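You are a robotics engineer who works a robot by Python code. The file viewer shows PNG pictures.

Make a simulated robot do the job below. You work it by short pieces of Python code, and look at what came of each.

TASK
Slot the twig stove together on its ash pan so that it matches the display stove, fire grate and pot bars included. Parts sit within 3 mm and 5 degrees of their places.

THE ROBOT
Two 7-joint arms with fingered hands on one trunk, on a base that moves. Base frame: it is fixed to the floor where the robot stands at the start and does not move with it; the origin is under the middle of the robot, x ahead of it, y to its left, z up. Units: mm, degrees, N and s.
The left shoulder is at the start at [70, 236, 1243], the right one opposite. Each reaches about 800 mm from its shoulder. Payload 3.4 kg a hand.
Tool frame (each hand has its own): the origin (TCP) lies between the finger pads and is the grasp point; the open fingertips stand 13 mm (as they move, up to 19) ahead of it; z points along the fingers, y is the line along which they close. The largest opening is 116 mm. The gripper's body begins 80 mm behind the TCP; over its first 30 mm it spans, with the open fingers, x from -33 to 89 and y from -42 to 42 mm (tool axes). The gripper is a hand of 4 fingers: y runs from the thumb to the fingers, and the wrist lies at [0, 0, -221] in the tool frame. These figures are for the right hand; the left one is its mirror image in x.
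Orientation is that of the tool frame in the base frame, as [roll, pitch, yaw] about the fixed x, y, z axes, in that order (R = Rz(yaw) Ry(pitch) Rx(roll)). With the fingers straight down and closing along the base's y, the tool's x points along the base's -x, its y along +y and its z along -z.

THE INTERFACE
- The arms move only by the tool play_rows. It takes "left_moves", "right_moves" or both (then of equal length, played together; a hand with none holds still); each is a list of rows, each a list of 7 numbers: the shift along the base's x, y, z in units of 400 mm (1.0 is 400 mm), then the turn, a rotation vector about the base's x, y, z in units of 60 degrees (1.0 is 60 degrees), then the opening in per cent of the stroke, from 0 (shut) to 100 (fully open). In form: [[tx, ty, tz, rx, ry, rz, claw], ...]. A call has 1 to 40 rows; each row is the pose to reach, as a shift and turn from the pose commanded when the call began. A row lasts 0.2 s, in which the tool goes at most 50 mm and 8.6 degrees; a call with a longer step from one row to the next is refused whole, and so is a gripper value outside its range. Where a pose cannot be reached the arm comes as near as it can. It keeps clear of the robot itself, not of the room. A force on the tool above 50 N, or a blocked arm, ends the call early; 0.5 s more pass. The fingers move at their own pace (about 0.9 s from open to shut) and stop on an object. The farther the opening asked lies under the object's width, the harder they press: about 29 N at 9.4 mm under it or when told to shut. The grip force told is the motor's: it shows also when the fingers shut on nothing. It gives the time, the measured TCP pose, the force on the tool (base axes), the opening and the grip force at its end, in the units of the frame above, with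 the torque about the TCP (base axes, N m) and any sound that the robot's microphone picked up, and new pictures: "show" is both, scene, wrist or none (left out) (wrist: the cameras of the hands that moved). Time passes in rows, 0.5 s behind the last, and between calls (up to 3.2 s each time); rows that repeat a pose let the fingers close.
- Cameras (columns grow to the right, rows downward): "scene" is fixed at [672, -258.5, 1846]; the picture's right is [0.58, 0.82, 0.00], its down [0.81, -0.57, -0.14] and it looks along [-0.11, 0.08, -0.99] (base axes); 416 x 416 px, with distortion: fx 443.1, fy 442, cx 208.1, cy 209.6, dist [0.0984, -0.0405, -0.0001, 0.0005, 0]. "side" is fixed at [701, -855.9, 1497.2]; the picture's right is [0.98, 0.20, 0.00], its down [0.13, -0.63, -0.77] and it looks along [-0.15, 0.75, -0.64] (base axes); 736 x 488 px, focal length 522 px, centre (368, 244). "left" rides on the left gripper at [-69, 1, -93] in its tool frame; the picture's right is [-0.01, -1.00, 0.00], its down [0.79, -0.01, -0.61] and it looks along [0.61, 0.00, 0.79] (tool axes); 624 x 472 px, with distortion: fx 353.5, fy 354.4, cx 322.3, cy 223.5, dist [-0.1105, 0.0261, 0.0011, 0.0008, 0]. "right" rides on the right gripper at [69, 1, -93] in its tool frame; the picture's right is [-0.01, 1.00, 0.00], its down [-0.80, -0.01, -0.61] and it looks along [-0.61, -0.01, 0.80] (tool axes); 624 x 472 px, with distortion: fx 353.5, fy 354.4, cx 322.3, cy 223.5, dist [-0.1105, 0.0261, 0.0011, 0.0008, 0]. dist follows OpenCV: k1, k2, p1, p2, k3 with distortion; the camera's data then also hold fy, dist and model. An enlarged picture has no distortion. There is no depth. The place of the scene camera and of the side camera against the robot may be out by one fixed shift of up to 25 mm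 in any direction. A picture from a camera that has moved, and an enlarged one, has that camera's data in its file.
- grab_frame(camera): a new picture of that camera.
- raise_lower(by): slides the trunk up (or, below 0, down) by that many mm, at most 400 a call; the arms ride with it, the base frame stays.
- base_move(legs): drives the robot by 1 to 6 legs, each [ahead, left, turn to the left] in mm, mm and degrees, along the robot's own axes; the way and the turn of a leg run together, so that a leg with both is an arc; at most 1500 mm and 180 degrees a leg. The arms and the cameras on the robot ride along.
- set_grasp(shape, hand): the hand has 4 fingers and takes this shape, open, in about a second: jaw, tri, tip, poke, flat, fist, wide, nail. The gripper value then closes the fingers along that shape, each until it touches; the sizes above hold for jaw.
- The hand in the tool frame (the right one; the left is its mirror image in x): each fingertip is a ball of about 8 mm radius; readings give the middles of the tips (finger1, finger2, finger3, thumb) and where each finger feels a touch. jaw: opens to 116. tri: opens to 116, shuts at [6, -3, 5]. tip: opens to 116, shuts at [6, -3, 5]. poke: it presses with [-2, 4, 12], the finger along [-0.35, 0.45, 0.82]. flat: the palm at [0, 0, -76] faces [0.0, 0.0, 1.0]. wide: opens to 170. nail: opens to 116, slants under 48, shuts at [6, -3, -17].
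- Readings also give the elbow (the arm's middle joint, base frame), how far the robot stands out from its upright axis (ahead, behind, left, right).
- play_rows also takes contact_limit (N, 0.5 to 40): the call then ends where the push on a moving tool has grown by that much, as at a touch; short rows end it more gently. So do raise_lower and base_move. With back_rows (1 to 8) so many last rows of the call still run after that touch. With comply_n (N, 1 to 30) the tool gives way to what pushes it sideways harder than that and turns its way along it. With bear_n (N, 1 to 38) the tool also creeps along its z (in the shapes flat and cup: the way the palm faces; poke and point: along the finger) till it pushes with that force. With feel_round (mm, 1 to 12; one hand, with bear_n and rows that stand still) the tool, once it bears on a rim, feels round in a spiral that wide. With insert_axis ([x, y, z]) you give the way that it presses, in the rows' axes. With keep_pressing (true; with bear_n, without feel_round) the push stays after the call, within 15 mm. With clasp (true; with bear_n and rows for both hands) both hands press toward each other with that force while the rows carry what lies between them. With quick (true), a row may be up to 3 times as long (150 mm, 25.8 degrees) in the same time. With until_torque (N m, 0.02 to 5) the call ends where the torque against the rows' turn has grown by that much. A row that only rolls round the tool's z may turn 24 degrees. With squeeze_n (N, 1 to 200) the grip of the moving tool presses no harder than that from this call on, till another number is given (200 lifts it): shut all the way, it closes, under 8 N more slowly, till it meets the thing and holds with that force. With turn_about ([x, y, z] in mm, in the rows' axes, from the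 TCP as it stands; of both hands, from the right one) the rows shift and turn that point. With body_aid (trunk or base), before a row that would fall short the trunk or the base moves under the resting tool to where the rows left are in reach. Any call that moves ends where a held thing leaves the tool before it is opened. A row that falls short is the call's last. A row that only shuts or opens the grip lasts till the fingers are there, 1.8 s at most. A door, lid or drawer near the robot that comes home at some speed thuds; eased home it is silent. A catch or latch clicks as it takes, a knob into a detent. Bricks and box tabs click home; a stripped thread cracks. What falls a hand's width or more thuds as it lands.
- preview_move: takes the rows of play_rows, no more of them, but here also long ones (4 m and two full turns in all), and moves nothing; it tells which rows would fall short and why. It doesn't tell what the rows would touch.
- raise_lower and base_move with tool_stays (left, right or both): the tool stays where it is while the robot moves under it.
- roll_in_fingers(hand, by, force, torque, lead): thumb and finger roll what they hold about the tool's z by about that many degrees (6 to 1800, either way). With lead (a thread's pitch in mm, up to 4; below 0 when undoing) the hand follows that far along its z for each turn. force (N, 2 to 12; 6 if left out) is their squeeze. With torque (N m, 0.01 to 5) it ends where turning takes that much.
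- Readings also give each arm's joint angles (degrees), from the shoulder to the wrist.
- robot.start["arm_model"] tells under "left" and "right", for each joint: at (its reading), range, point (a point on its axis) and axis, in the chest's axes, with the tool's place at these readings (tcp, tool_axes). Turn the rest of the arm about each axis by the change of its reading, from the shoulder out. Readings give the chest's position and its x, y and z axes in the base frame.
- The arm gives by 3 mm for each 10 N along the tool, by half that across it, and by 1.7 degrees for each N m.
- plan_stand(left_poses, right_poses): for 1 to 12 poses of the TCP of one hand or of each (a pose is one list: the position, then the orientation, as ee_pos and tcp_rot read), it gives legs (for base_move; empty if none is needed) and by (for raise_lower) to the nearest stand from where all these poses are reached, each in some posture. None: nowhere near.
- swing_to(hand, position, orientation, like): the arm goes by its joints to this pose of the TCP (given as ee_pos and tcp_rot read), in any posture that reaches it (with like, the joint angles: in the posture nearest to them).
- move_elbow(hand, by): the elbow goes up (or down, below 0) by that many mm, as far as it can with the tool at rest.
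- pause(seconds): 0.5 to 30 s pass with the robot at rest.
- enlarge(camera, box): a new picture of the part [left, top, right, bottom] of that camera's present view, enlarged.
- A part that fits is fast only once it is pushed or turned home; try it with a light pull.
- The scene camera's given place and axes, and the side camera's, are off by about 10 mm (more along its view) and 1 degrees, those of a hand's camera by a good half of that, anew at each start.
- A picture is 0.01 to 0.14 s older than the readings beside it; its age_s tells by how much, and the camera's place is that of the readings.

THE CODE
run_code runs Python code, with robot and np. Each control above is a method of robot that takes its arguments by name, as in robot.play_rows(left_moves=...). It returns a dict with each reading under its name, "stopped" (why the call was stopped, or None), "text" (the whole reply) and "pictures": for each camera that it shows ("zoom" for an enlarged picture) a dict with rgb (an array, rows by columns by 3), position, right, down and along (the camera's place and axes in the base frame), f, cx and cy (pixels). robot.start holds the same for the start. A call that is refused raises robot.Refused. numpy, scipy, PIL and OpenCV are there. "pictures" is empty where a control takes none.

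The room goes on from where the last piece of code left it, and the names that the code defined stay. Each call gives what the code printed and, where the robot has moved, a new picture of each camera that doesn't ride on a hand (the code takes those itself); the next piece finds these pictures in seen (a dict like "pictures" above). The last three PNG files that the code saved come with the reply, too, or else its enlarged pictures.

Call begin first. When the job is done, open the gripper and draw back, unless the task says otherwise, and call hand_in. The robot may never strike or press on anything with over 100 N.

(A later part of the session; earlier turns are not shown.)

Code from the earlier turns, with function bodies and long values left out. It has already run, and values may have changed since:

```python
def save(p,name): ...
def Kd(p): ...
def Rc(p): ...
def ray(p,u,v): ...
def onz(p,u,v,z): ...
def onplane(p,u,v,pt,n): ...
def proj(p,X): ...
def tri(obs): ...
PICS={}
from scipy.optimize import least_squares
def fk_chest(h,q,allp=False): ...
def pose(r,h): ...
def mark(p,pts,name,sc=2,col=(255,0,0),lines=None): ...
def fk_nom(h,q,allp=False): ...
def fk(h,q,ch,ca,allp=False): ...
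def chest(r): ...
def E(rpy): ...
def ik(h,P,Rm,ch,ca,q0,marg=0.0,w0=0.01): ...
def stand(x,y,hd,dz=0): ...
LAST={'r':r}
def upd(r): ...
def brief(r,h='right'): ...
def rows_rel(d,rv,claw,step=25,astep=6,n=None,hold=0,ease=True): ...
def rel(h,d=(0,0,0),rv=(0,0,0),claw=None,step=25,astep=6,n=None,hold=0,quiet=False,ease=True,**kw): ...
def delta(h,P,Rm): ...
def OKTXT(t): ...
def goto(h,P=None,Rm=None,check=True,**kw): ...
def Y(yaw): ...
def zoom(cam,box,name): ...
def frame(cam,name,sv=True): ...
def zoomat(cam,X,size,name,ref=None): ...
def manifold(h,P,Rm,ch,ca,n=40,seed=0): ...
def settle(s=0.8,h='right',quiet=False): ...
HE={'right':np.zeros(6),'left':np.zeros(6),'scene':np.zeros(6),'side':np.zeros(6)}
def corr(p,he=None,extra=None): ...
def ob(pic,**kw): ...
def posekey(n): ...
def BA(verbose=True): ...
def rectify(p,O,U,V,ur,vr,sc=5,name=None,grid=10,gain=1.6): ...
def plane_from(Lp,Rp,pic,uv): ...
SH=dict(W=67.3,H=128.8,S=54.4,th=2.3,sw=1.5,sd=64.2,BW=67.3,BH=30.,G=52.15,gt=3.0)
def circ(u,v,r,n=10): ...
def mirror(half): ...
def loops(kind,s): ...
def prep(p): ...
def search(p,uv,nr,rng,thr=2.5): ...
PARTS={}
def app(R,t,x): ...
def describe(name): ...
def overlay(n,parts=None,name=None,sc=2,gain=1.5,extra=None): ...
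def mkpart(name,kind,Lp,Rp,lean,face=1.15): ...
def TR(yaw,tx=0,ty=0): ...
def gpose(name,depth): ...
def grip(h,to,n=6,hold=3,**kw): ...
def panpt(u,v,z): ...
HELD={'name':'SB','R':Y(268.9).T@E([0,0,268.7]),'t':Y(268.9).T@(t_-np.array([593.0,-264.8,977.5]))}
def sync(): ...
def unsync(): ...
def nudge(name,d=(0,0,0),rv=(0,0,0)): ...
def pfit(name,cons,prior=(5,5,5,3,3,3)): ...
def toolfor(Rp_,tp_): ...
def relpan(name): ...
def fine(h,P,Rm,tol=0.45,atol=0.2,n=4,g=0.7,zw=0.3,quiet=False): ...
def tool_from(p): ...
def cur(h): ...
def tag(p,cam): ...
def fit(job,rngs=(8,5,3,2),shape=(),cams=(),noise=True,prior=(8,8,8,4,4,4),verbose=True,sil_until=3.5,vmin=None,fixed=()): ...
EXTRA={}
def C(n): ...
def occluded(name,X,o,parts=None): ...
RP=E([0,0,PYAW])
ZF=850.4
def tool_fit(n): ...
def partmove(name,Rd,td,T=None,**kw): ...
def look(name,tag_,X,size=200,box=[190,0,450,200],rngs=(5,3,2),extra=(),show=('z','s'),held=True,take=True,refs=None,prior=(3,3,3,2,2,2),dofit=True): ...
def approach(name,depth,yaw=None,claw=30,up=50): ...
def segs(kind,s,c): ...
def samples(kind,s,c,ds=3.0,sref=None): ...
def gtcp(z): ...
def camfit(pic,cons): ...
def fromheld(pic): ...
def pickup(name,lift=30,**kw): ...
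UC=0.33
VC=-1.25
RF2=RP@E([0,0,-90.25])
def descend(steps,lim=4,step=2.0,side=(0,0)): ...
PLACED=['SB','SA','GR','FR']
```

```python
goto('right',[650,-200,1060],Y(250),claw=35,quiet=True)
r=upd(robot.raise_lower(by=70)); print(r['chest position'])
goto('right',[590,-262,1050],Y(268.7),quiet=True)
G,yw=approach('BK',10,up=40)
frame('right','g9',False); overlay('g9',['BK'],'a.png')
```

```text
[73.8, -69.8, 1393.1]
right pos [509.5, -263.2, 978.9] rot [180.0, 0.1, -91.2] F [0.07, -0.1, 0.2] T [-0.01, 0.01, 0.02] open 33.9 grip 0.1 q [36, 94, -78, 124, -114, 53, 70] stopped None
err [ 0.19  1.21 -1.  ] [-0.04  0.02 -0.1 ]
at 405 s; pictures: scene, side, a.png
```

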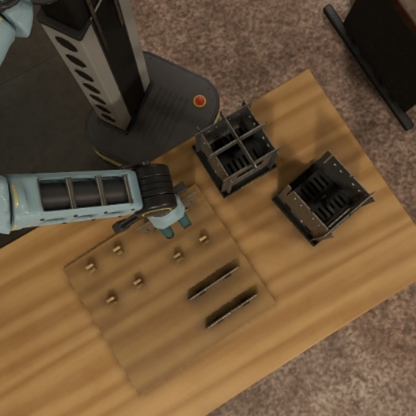

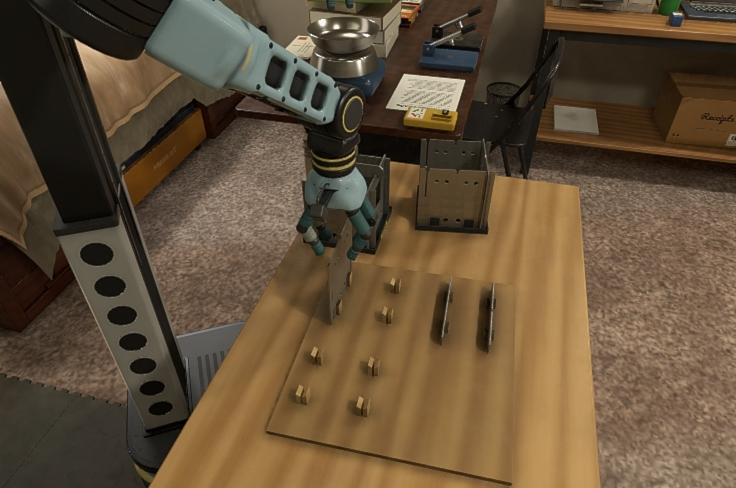

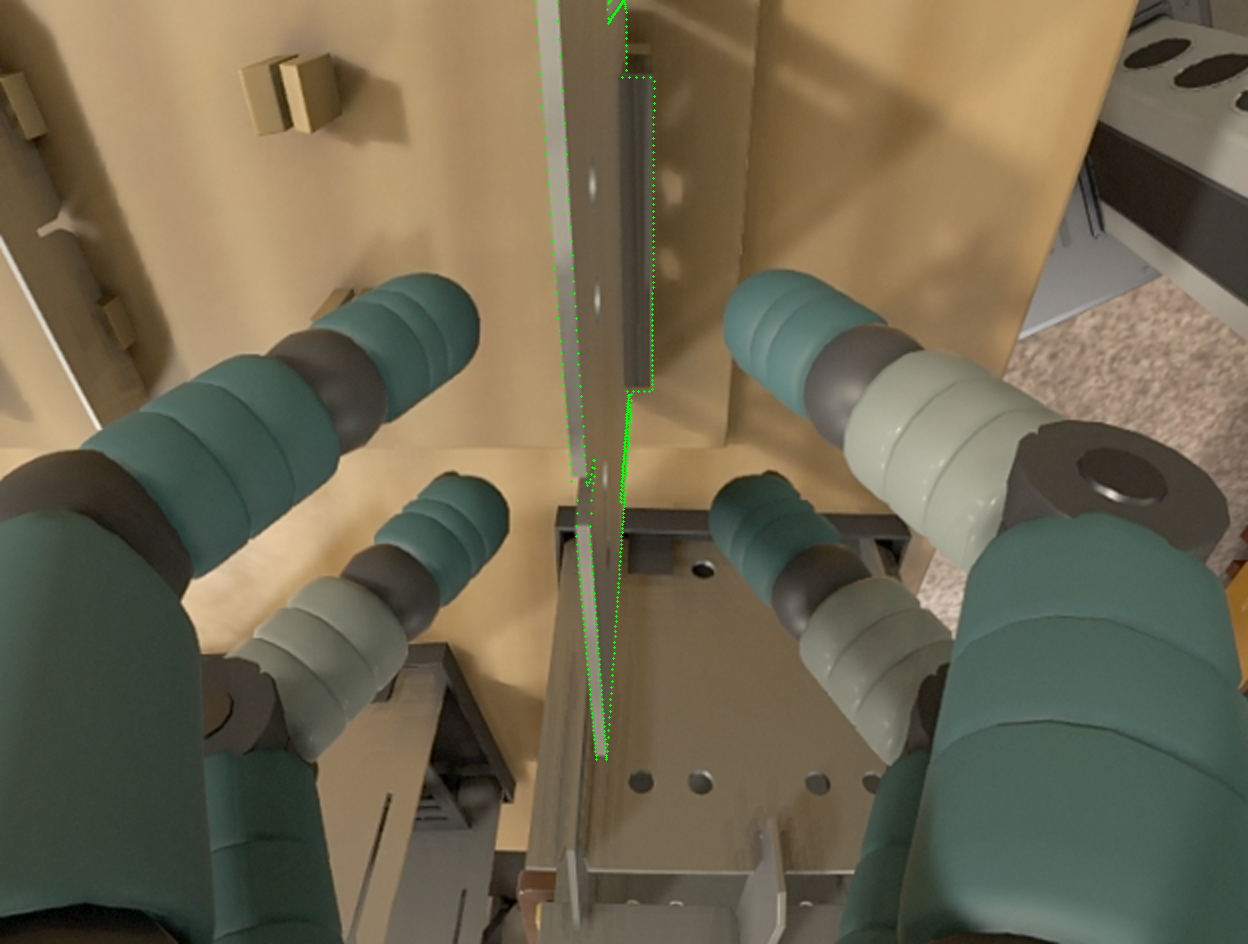

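```python
pickup('BK')
goto('right',[512,-264,1045],None,step=12,quiet=True)
goto('right',[650,-290,1060],Y(270),step=18,quiet=True)
goto('right',[660,-290,1060],Y(360),step=18,astep=5,hold=3)
U_,_,Vt=np.linalg.svd(np.array([[1.0,-0.016,0.003],[-0.016,-1,-0.021],[0.003,0.021,-1.0]])); HELD['R']=U_@Vt; HELD['t'][1]=1.15
look('BK','h18',[660,-290,1000],170,dofit=False,refs=[])
```

```text
pre [ -1.12  -0.12 120.08]
right pos [507.9, -262.2, 977.8] rot [180.0, 0.2, -91.2] F [0.12, -0.24, -0.07] T [0.08, -0.02, -0.02] open 9.4 grip 29.8 q [36, 94, -78, 124, -114, 52, 70] stopped None
   > right_touch: [[18.8, 0.3, 0.7], [-19.4, -0.4, 1.7], [-19.1, -2.0, 1.9], [18.4, -1.8, 1.4]]
  tips [[19.2, 4.7, 0.9], [-18.9, 4.6, 2.1], [-18.9, -5.8, 2.5], [18.2, -6.6, 0.3]]
right pos [509.5, -262.8, 1007.6] rot [-179.9, 0.2, -91.2] F [0.23, -0.05, -2.56] T [-0.01, 0.01, 0.03] open 8.5 grip 29.0 q [38, 98, -76, 128, -110, 55, 68] stopped None
   > right_touch: [[19.1, 0.1, 2.1], [-19.9, 0.4, 2.7], [-19.4, -2.2, 2.8], [18.2, -1.1, 1.8]]
right pos [658.7, -290.1, 1060.6] rot [179.9, 0.4, -0.3] F [0.03, 0.34, -2.44] T [-0.01, -0.02, 0.02] open 8.6 grip 29.1 q [49, 87, -67, 97, -94, 72, -49] stopped None
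   > right_touch: [[19.3, 0.1, 0.9], [-19.4, 0.4, 1.6], [-19.2, -1.1, 1.8], [18.1, -2.0, 1.9]]
BK in pan: bottom [ -41.57 -314.23   90.2 ] top [ -40.02 -311.38  219.24] yaw -4.85 up [0.69 1.26]
at 420 s; pictures: scene, side, h18s.png, oz.png, os.png
```

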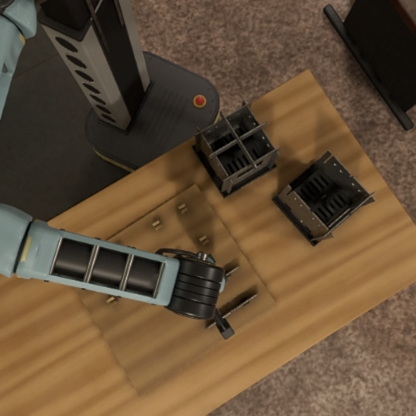

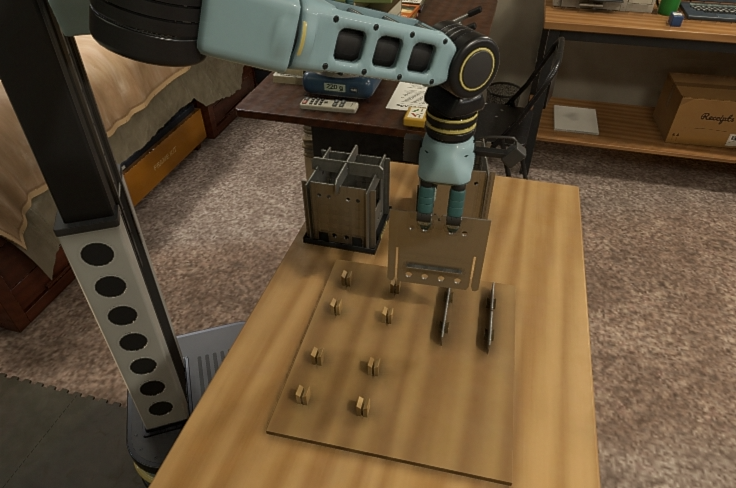

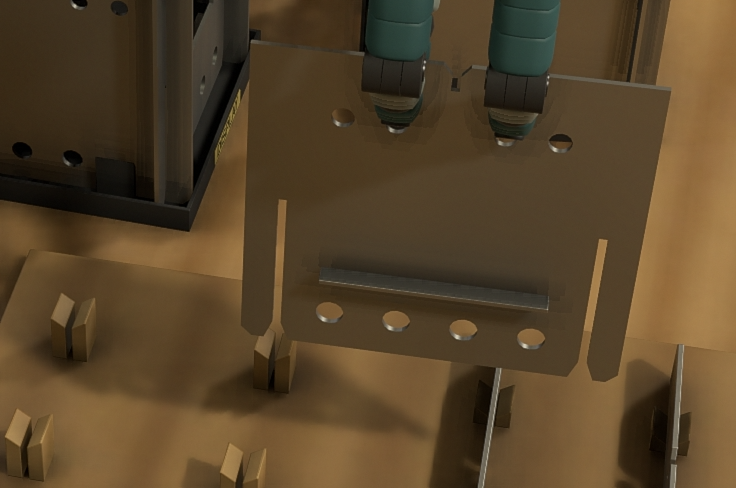

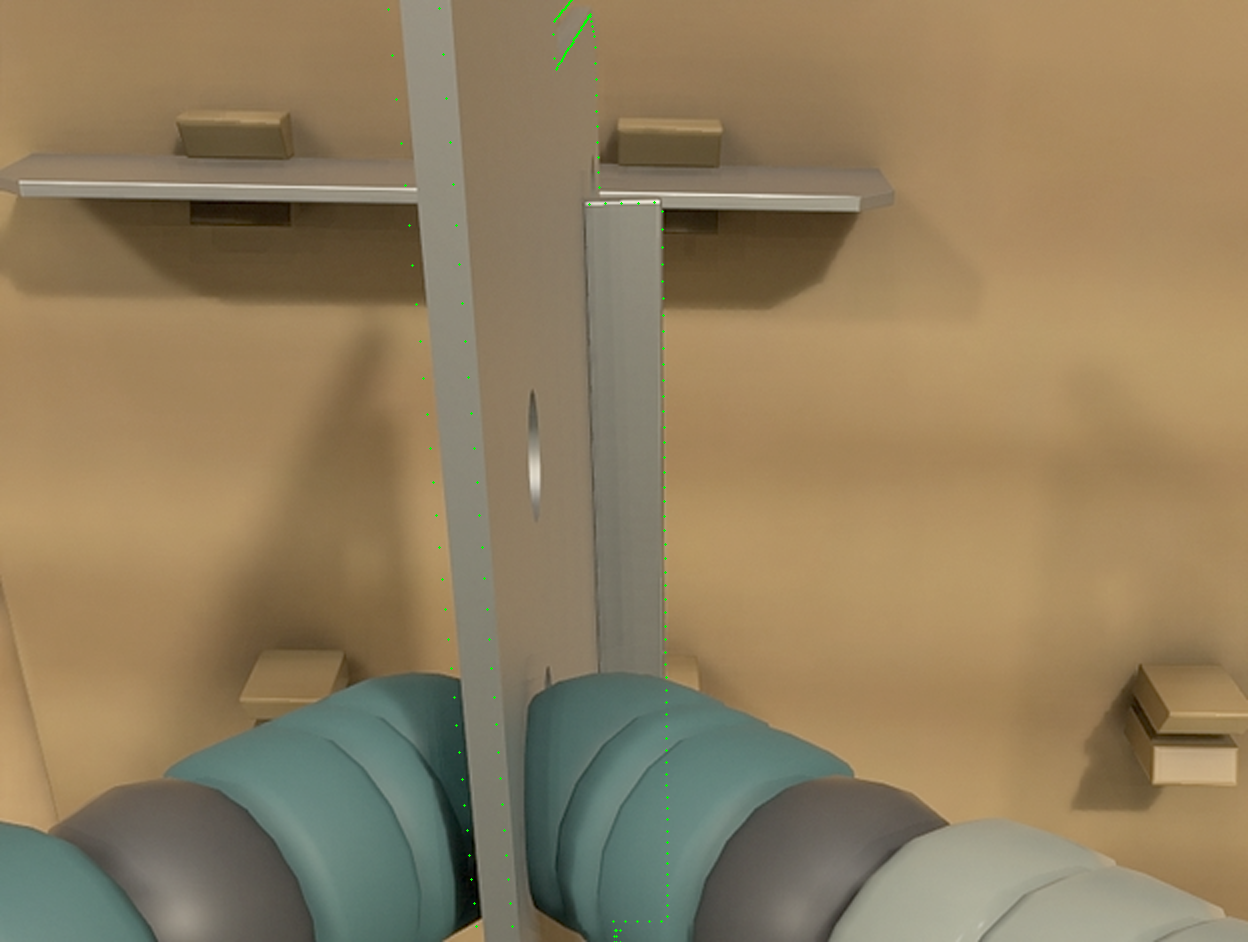

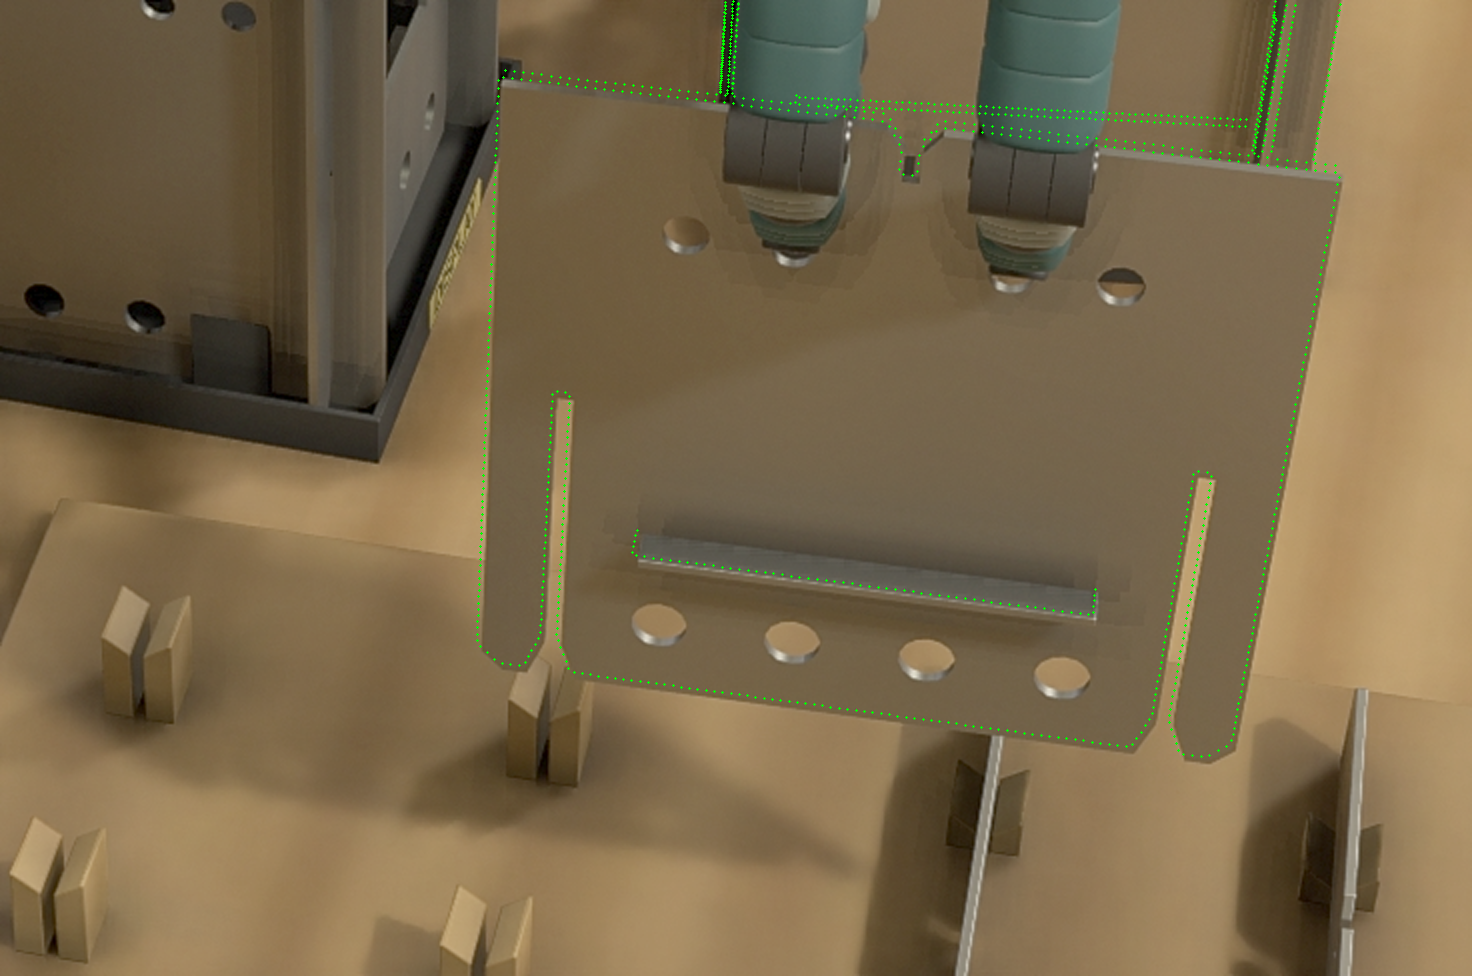

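```python
nudge('BK',[0.4,-0.5,-0.3],[0.1,0,-0.1])
look('BK','h18',None,take=False,refs=[],show=(),rngs=(5,3,2))
print('display rim',onz(C('v4b'),297,89,861),onz(C('v4b'),549,120,861),'bar end',tri([(C('v4b'),469,307),(C('v1a'),91,277)]))
RB=RP@E([0,0,90.3]); UB=-55.3; VB=-1.3
goto('right',[660,-250,1135],Y(400),step=18,astep=5,quiet=True)
goto('right',[640,-130,1135],Y(455),step=18,astep=5,quiet=True)
P_,A_=toolfor(RB,panpt(UB,VB,ZF+160)); goto('right',P_,A_,step=18,hold=2,quiet=True)
P_,A_=toolfor(RB,panpt(UB,VB,ZF+137)); goto('right',P_,A_,step=4,hold=3)
look('BK','h19',panpt(-40,0,1020),230,refs=['SA','FR'],show=('','z','s'))
```

```text
BK bottom [ 657.21 -290.21  939.28] top [ 658.09 -287.47 1068.33] yaw 0.49 lean(to +n) 1.21 roll(u up) -0.40
     BK sd [0.04 0.29 0.25 0.07 0.07 0.1 ] [('h18', 127, 0.25), ('h18z', 58, 0.15), ('h18s', 290, 0.13)]
pose corr [ 0.25 -0.19 -0.12 -0.04 -0.04  0.02]
in hand [ -0.58   0.99 121.32] [[1.0, -0.013, 0.001], [-0.013, -1.0, -0.019], [0.001, 0.019, -1.0]]
BK in pan: bottom [ -40.68 -314.54   88.88] top [ -39.54 -311.91  217.93] yaw -5.00 up [0.5  1.17]
display rim [552.27   2.45 861.  ] [ 543.06 -136.89  861.  ] bar end (array([541.99, -67.87, 990.88]), [0.4, 0.4])
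right pos [614.1, 18.9, 1108.2] rot [-179.1, -0.2, 95.0] F [0.18, 0.08, -2.61] T [0.03, -0.01, -0.02] open 8.6 grip 29.5 q [67, 40, -69, 90, -107, 94, -110] stopped None
   > right_touch: [[17.8, -0.8, 1.1], [-19.2, 0.2, 2.2], [-18.3, -1.6, 1.8], [18.1, -1.8, 1.8]]
BK bottom [613.07  16.73 985.51] top [ 612.09   10.52 1114.43] yaw 95.32 lean(to +n) 0.69 roll(u up) 2.70
     BK sd [0.08 0.48 1.01 0.33 0.08 0.05] [('h19', 148, 0.3), ('h19z', 46, 0.32), ('h19s', 239, 0.48)]
     SA sd [0.01 0.01 0.01 0.01 0.01 0.01] [('h19', 81, 0.39), ('h19z', 57, 0.55)]
     FR sd [0.01 0.01 0.01 0.01 0.01 0.01] [('h19', 257, 0.52), ('h19z', 76, 1.46)]
pose corr [ 0.04  1.43 -0.88  0.31 -0.07 -0.33]
in hand [ -1.36   1.35 122.55] [[0.999, -0.008, -0.051], [-0.009, -1.0, -0.023], [-0.051, 0.023, -0.998]]
BK in pan: bottom [-55.26  -4.8  135.11] top [-56.82 -10.88 264.03] yaw 89.83 up [-0.69 -2.7 ]
at 432 s; pictures: scene, side, o.png, oz.png, os.png
```

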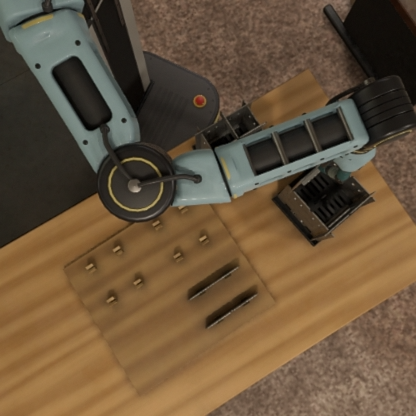

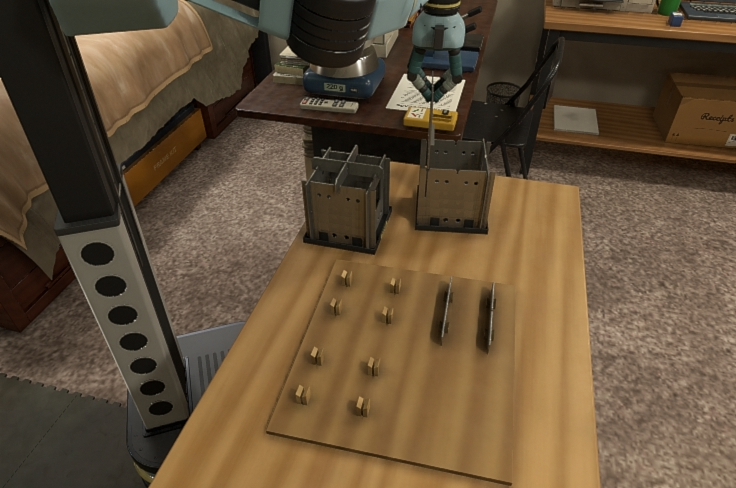

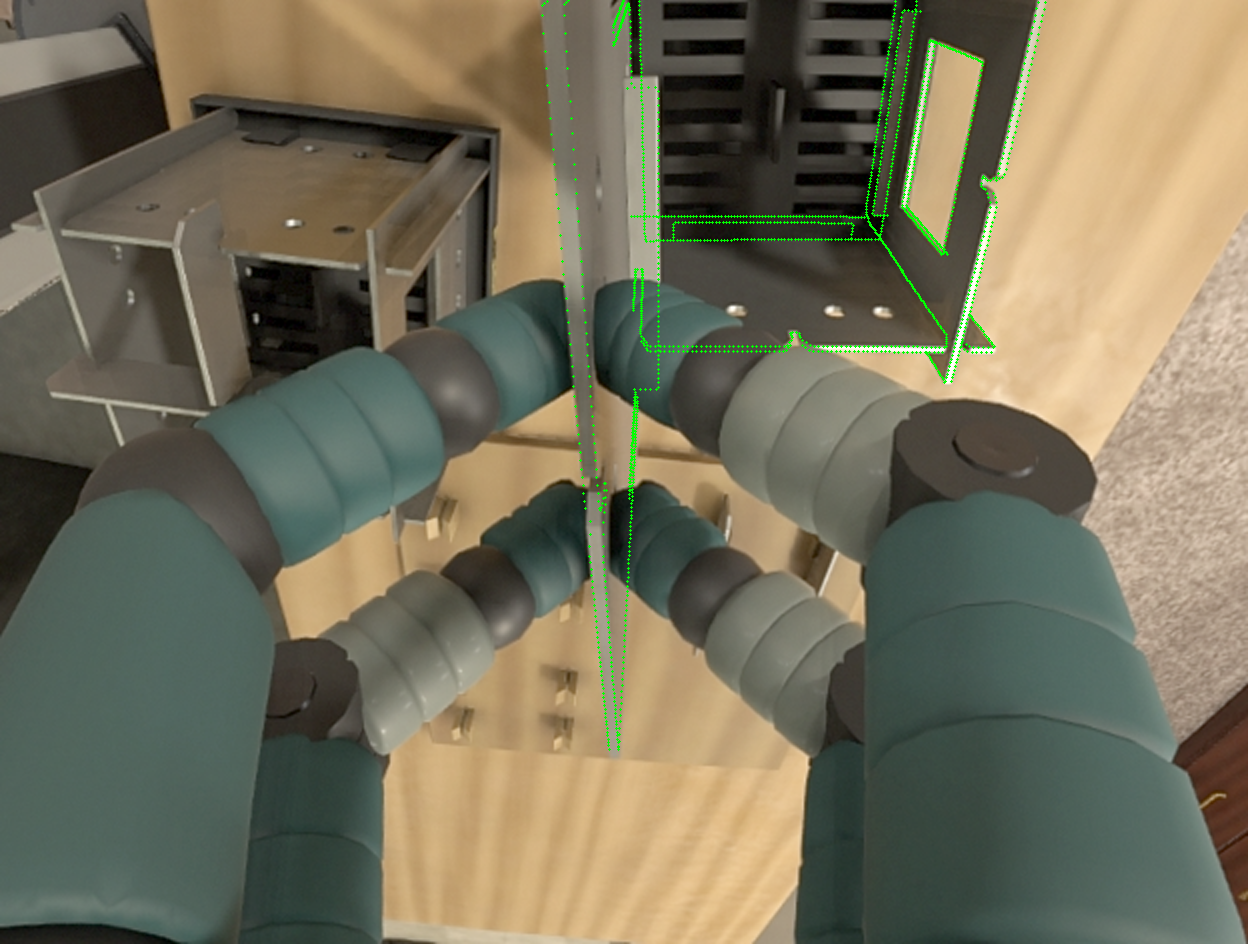

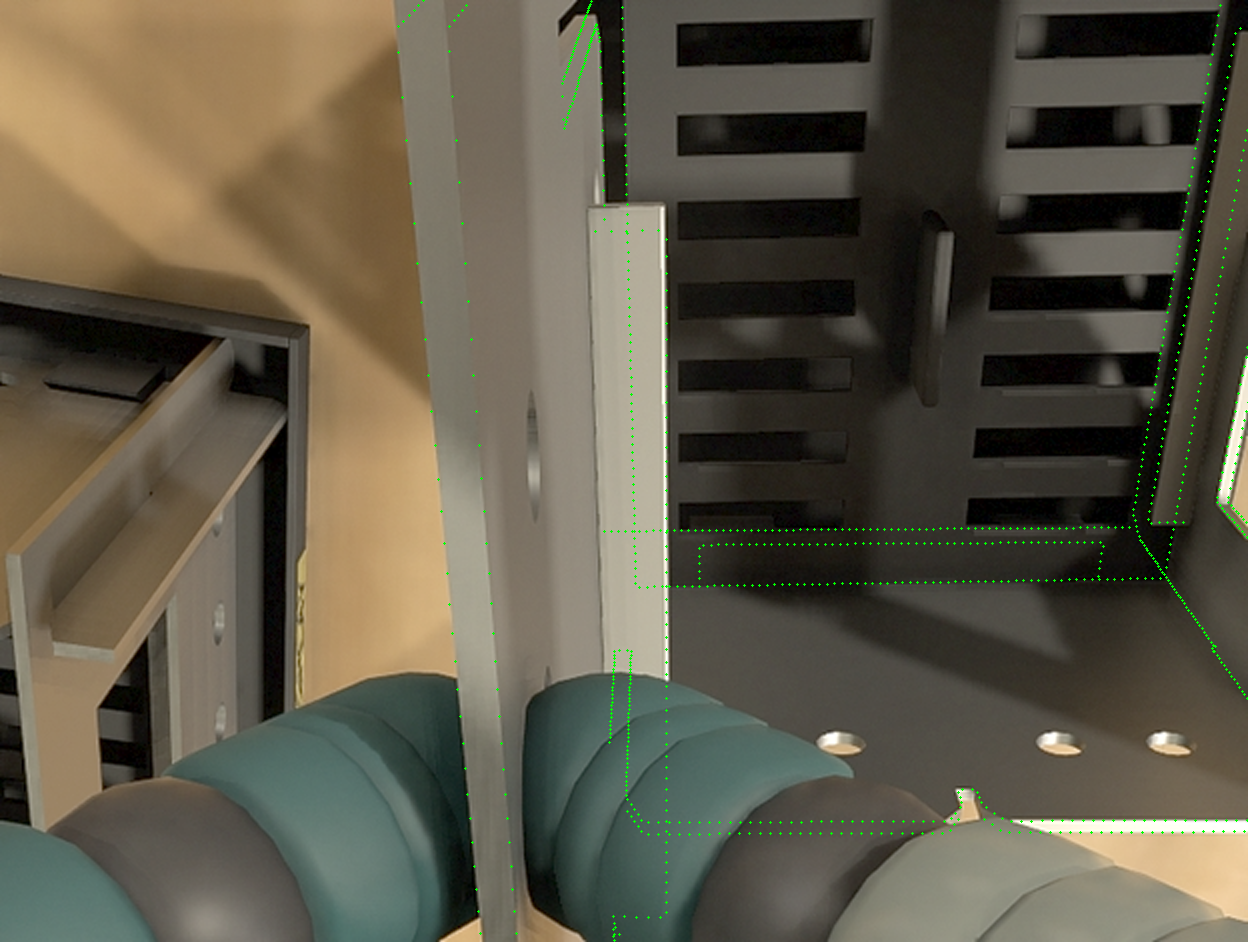

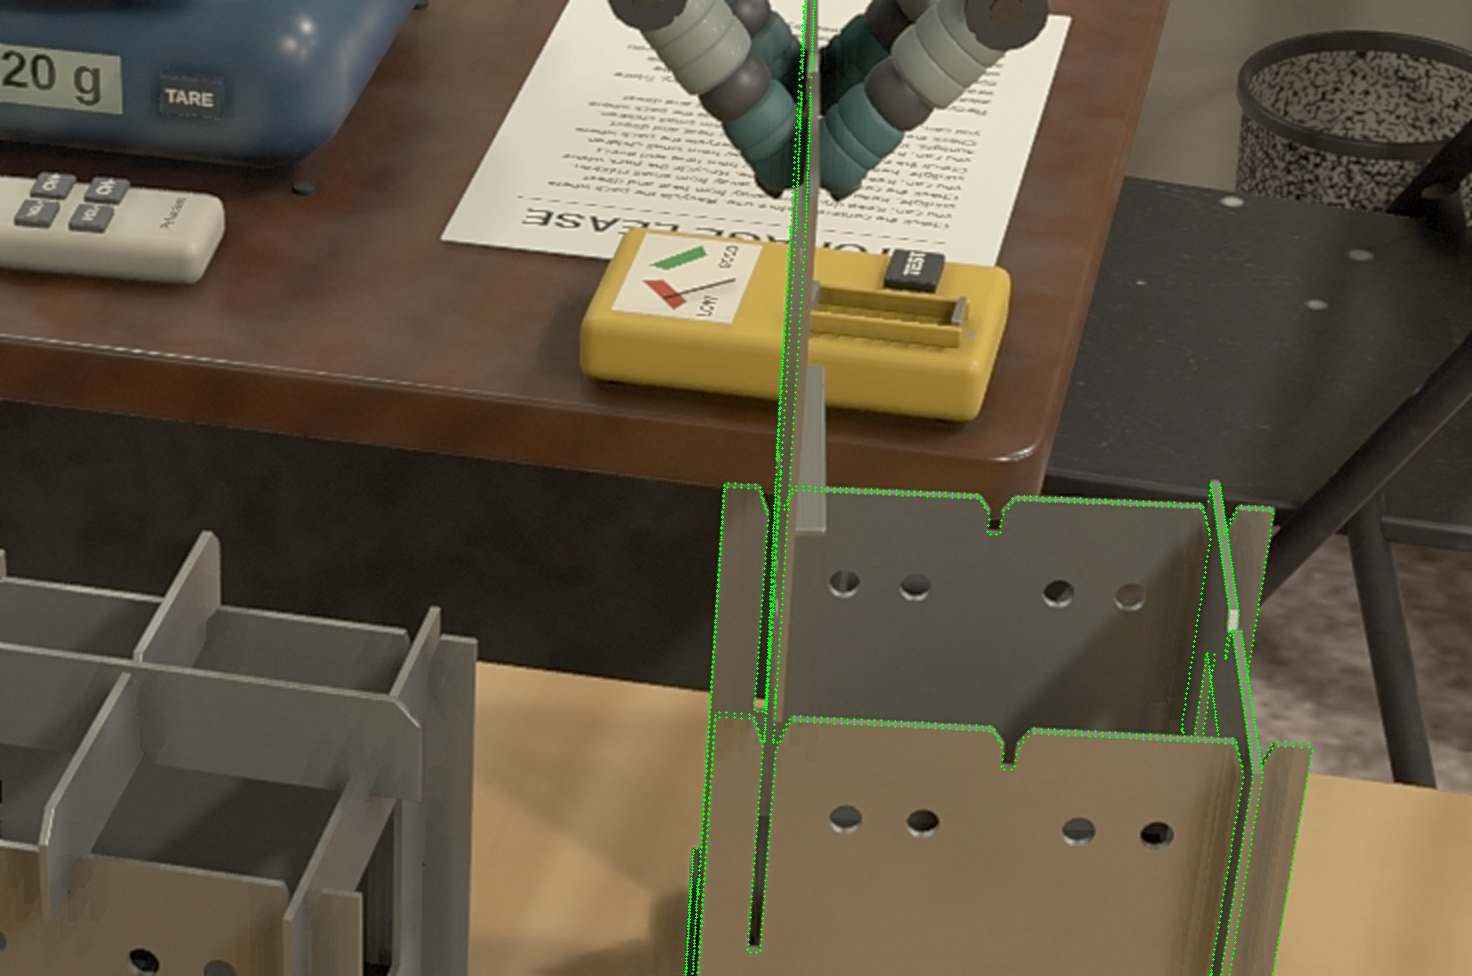

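```python
U_,_,Vt=np.linalg.svd(np.array([[1.0,-0.013,0.001],[-0.013,-1,-0.019],[0.001,0.019,-1.0]])); HELD['R']=U_@Vt; HELD['t']=np.array([-0.58,0.99,121.32])
def locate(tag_,X=None,size=200,box=None,refs=(),show=('','s'),rngs=(6,4,2),take=True):
    if take:
        frame('right',tag_,False); zoom('right',box or [300,0,560,200],tag_+'z'); zoomat('side',X,size,tag_+'s')
    EXTRA.pop(posekey(tag_),None); n=HELD['name']
    T,A=tool_from(PICS[tag_]); PARTS[n]=(PARTS[n][0],A@HELD['R'],T+A@HELD['t']); print('raw:',end=' '); relpan(n)
    fit({k:[tag_,tag_+'z'] for k in refs},rngs=rngs,fixed=list(refs),verbose=False); print('pose corr',EXTRA[posekey(tag_)]); fromheld(tag_)
    for s in show: overlay(tag_+s,[k for k in PARTS if k==n or k=='PAN' or k in PLACED],'o'+s+'.png')
frame('right','h20',False); zoom('right',[300,0,560,200],'h20z'); zoom('side',[405,125,460,185],'h20s')
locate('h20',refs=['SA','FR'],take=False,show=('z','s'))
```

```text
raw: BK in pan: bottom [-56.34  -2.26 134.41] top [-56.76  -2.32 263.49] yaw 90.32 up [-0.19 -0.03]
pose corr [ 0.88  1.49  0.25  0.29 -0.05 -0.17]
BK in pan: bottom [-55.07  -4.71 135.45] top [-55.8   -4.1  264.53] yaw 90.22 up [-0.33  0.27]
at 432 s; pictures: h20s.png, oz.png, os.png
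```

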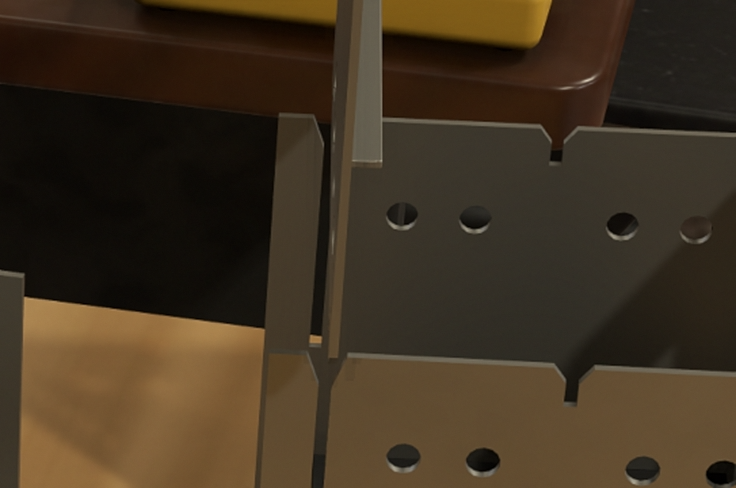

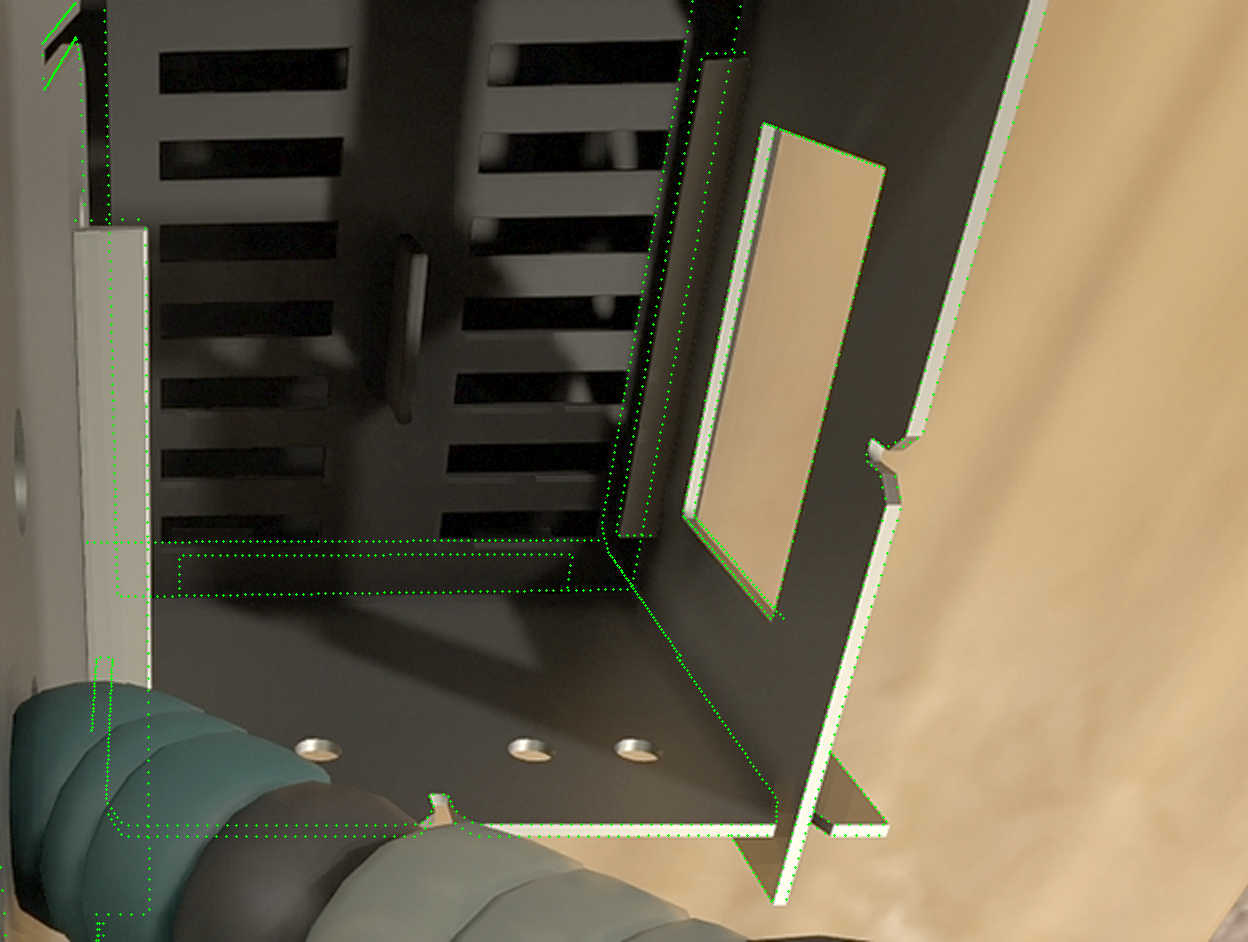

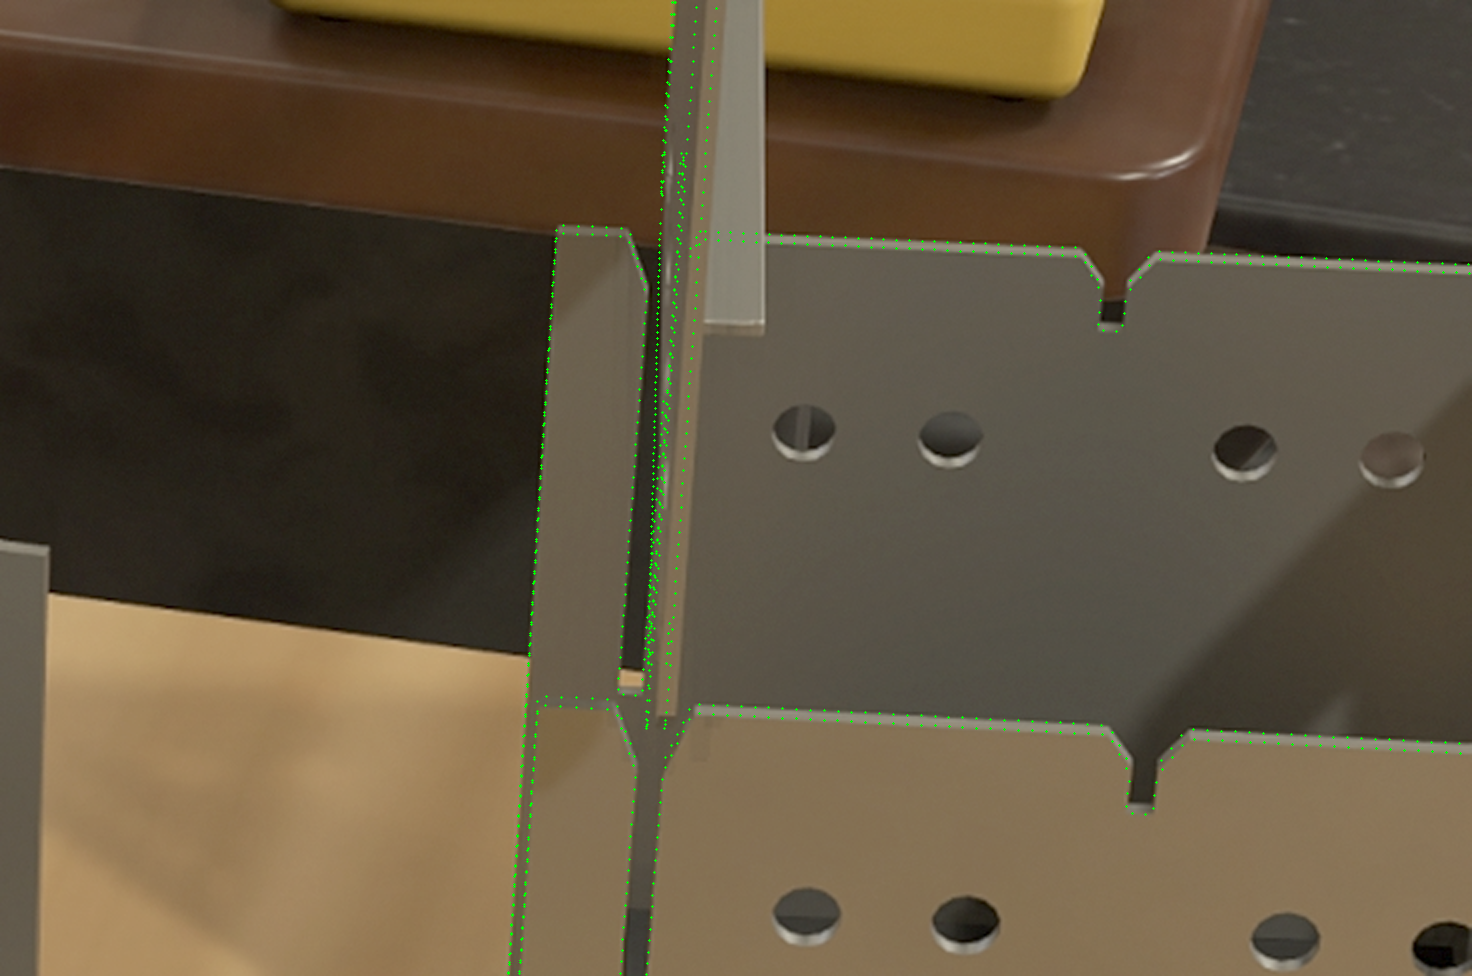

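```python
settle(0.5,'left'); print(LAST['r']['left_ee_pos'],LAST['r']['left_tcp_rot'])
goto('left',[385,170,1150],Y(-85),quiet=True)
goto('left',[420,90,1100],TR(-20,0,15),hold=2); settle(0.6,'left')
frame('left','L1'); zoomat('left',panpt(-55,0,985),150,'L1z'); overlay('L1z',PLACED+['BK','PAN'],'a.png')
```

```text
left pos [381.4, 226.9, 1203.7] rot [179.7, 0.4, -150.1] F [0.02, 0.3, 0.0] T [-0.01, -0.01, 0.0] open 115.9 grip 0.1 q [94, 38, -86, 112, -87, 95, -16] stopped None
[381.4, 226.9, 1203.7] [179.7, 0.4, -150.1]
left pos [419.8, 90.6, 1101.6] rot [179.7, -15.0, -20.2] F [0.01, -0.05, -0.05] T [0.0, 0.02, 0.0] open 115.9 grip 0.0 q [76, 23, -91, 114, -116, 79, 132] stopped None
left pos [419.9, 90.4, 1101.7] rot [179.7, -15.1, -20.2] F [0.01, -0.06, 0.19] T [-0.03, 0.02, 0.01] open 115.9 grip 0.1 q [76, 23, -91, 114, -116, 79, 132] stopped None
at 440 s; pictures: scene, side, L1.png, L1z.png, a.png
```

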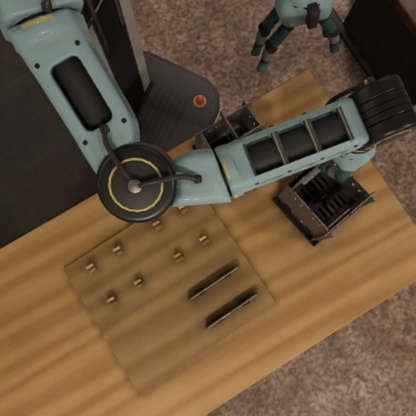

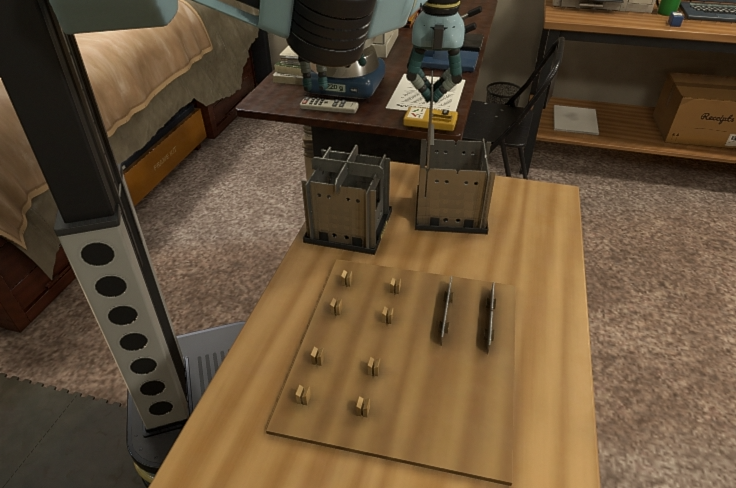

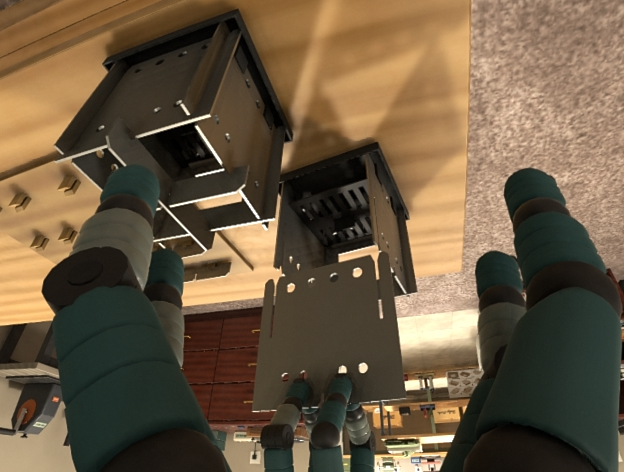

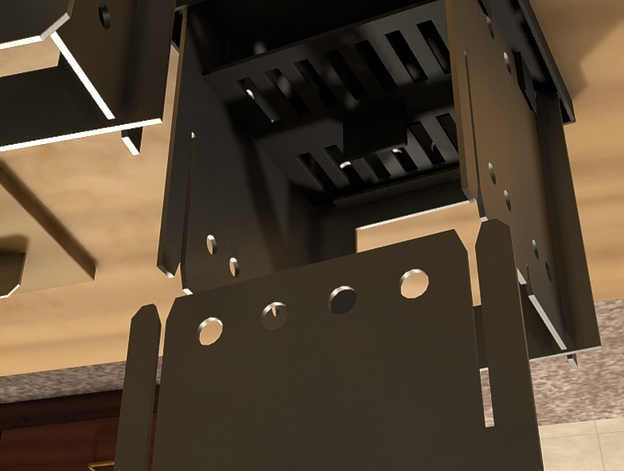

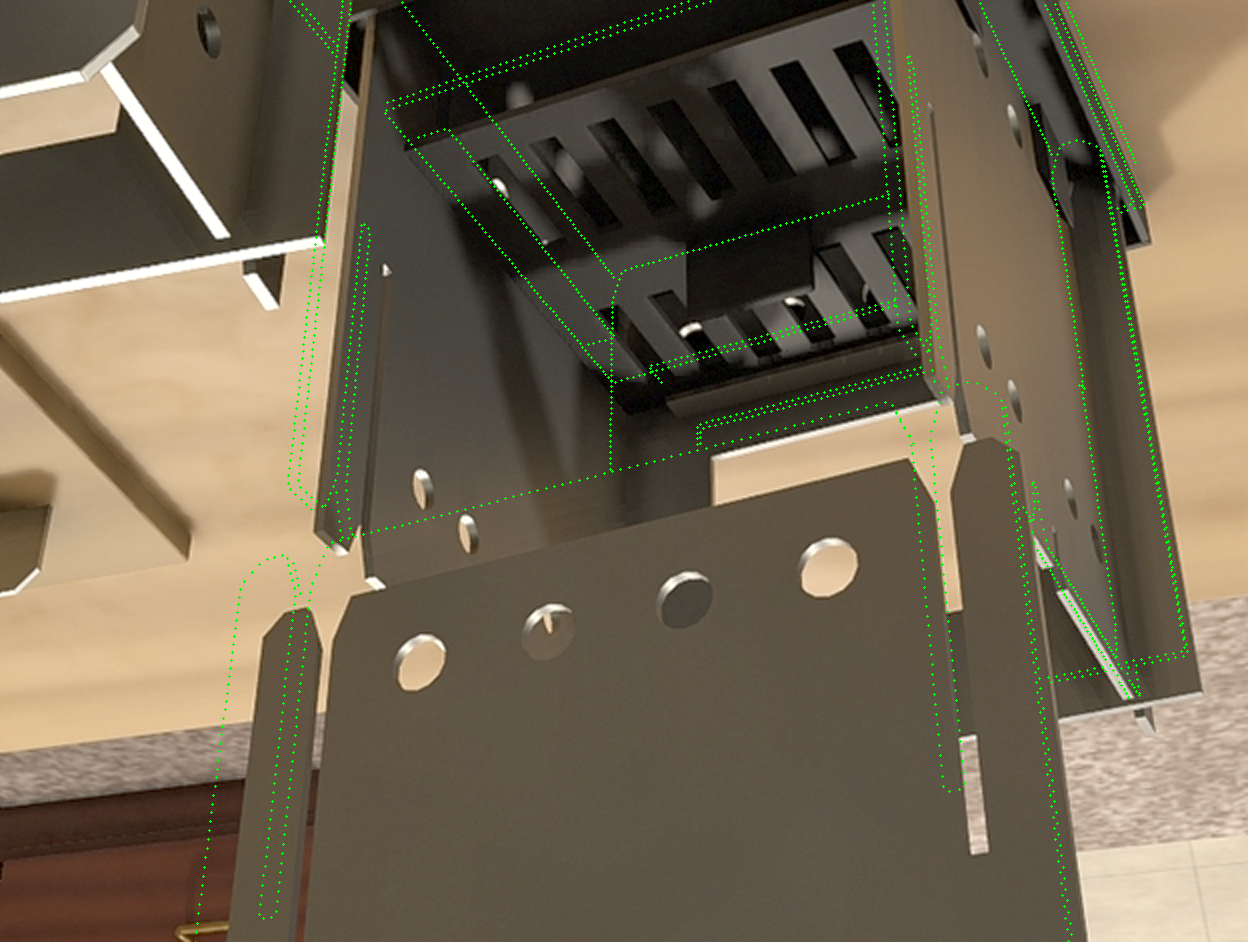

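```python
W_,S_,H_,sd_=SH['W'],SH['S'],SH['H'],SH['sd']
cons=[('SA',(W_,0,H_),(160,267)),('SA',(S_,-1,sd_),(193,135)),('SA',(S_-4.3,0,H_),(185,289)),('SB',(-(S_-4.3),0,H_),(483,218)),('SB',(-S_,1,sd_),(465,52)),('FR',(-W_,0,H_),(600,346)),('PAN',(SH['PO'],SH['PO'],0),(576,122)),('GR',(-SH['G'],-SH['G'],2),(202,75))]
def f(x):
    q=corr(PICS['L1z'],x); return np.r_[np.ravel([proj(q,PARTS[n][1]@np.array(l)+PARTS[n][2])[0]-uv for n,l,uv in cons])/1.5,x/np.array([6,6,6,.6,.6,.6])]
s=least_squares(f,np.zeros(6)); print(s.x,s.fun.round(1)); HE['left']=s.x
fit({k:['L1z'] for k in('SA','SB','FR','GR')},rngs=(3,2),fixed=['SA','SB','FR','GR'],cams=('left',),noise=False)
pfit('BK',[('L1z',(-(S_-4.3),1,0),(176,297)),('L1z',(S_-4.3,1,0),(454.5,229)),('L1z',(S_,1,sd_+.6),(490,426.5)),('L1z',(-W_,1,4),(131.5,319)),('L1z',(W_,1,4),(509.5,226)),('h20s',(-W_,0,4),(333,357))],prior=(3,3,3,.3,.3,.3))
zoomat('left',panpt(-55,0,1040),190,'L1y')
fit({'BK':['L1z','L1y','h20s']},rngs=(4,3,2),noise=False,prior=(2,2,2,.5,.5,.5)); relpan('BK'); overlay('L1z',PLACED+['BK','PAN'],'a.png'); overlay('h20s',PLACED+['BK','PAN'],'b.png')
```

```text
[-6.8  -7.34 -2.71 -0.13 -0.41 -0.  ] [-0.4 -0.7  0.2 -0.4 -0.   0.1 -0.3 -0.6  0.2  1.1  0.4  0.1  0.4 -0.5
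 -0.5  0.9 -1.1 -1.2 -0.5 -0.2 -0.7 -0. ]
left [-5.08 -6.66 -2.55 -0.19 -0.16  0.05] sd [0.3  0.76 0.25 0.1  0.04 0.05]
     SA sd [0.01 0.01 0.01 0.01 0.01 0.01] [('L1z', 128, 0.26)]
     SB sd [0.01 0.01 0.01 0.01 0.01 0.01] [('L1z', 151, 0.16)]
     FR sd [0.01 0.01 0.01 0.01 0.01 0.01] [('L1z', 196, 0.43)]
     GR sd [0.01 0.01 0.01 0.01 0.01 0.01] [('L1z', 111, 0.43)]
res [-0.4  0.8  0.5  0.1 -0.7 -1.1  0.2 -0.5  0.5  0.9 -0.1 -0. ]
BK bottom [614.15  16.03 986.78] top [ 613.81   16.83 1115.85] yaw 95.85 lean(to +n) 0.12 roll(u up) -0.37
BK bottom [613.89  15.87 986.73] top [ 613.33   16.53 1115.81] yaw 95.99 lean(to +n) 0.21 roll(u up) -0.32
     BK sd [0.07 0.05 0.07 0.06 0.08 0.05] [('L1z', 170, 0.34), ('L1y', 303, 0.53), ('h20s', 151, 0.5)]
BK in pan: bottom [-54.53  -5.73 136.33] top [-55.02  -5.02 265.41] yaw 90.50 up [-0.22  0.32]
at 440 s; pictures: L1y.png, a.png, b.png
```

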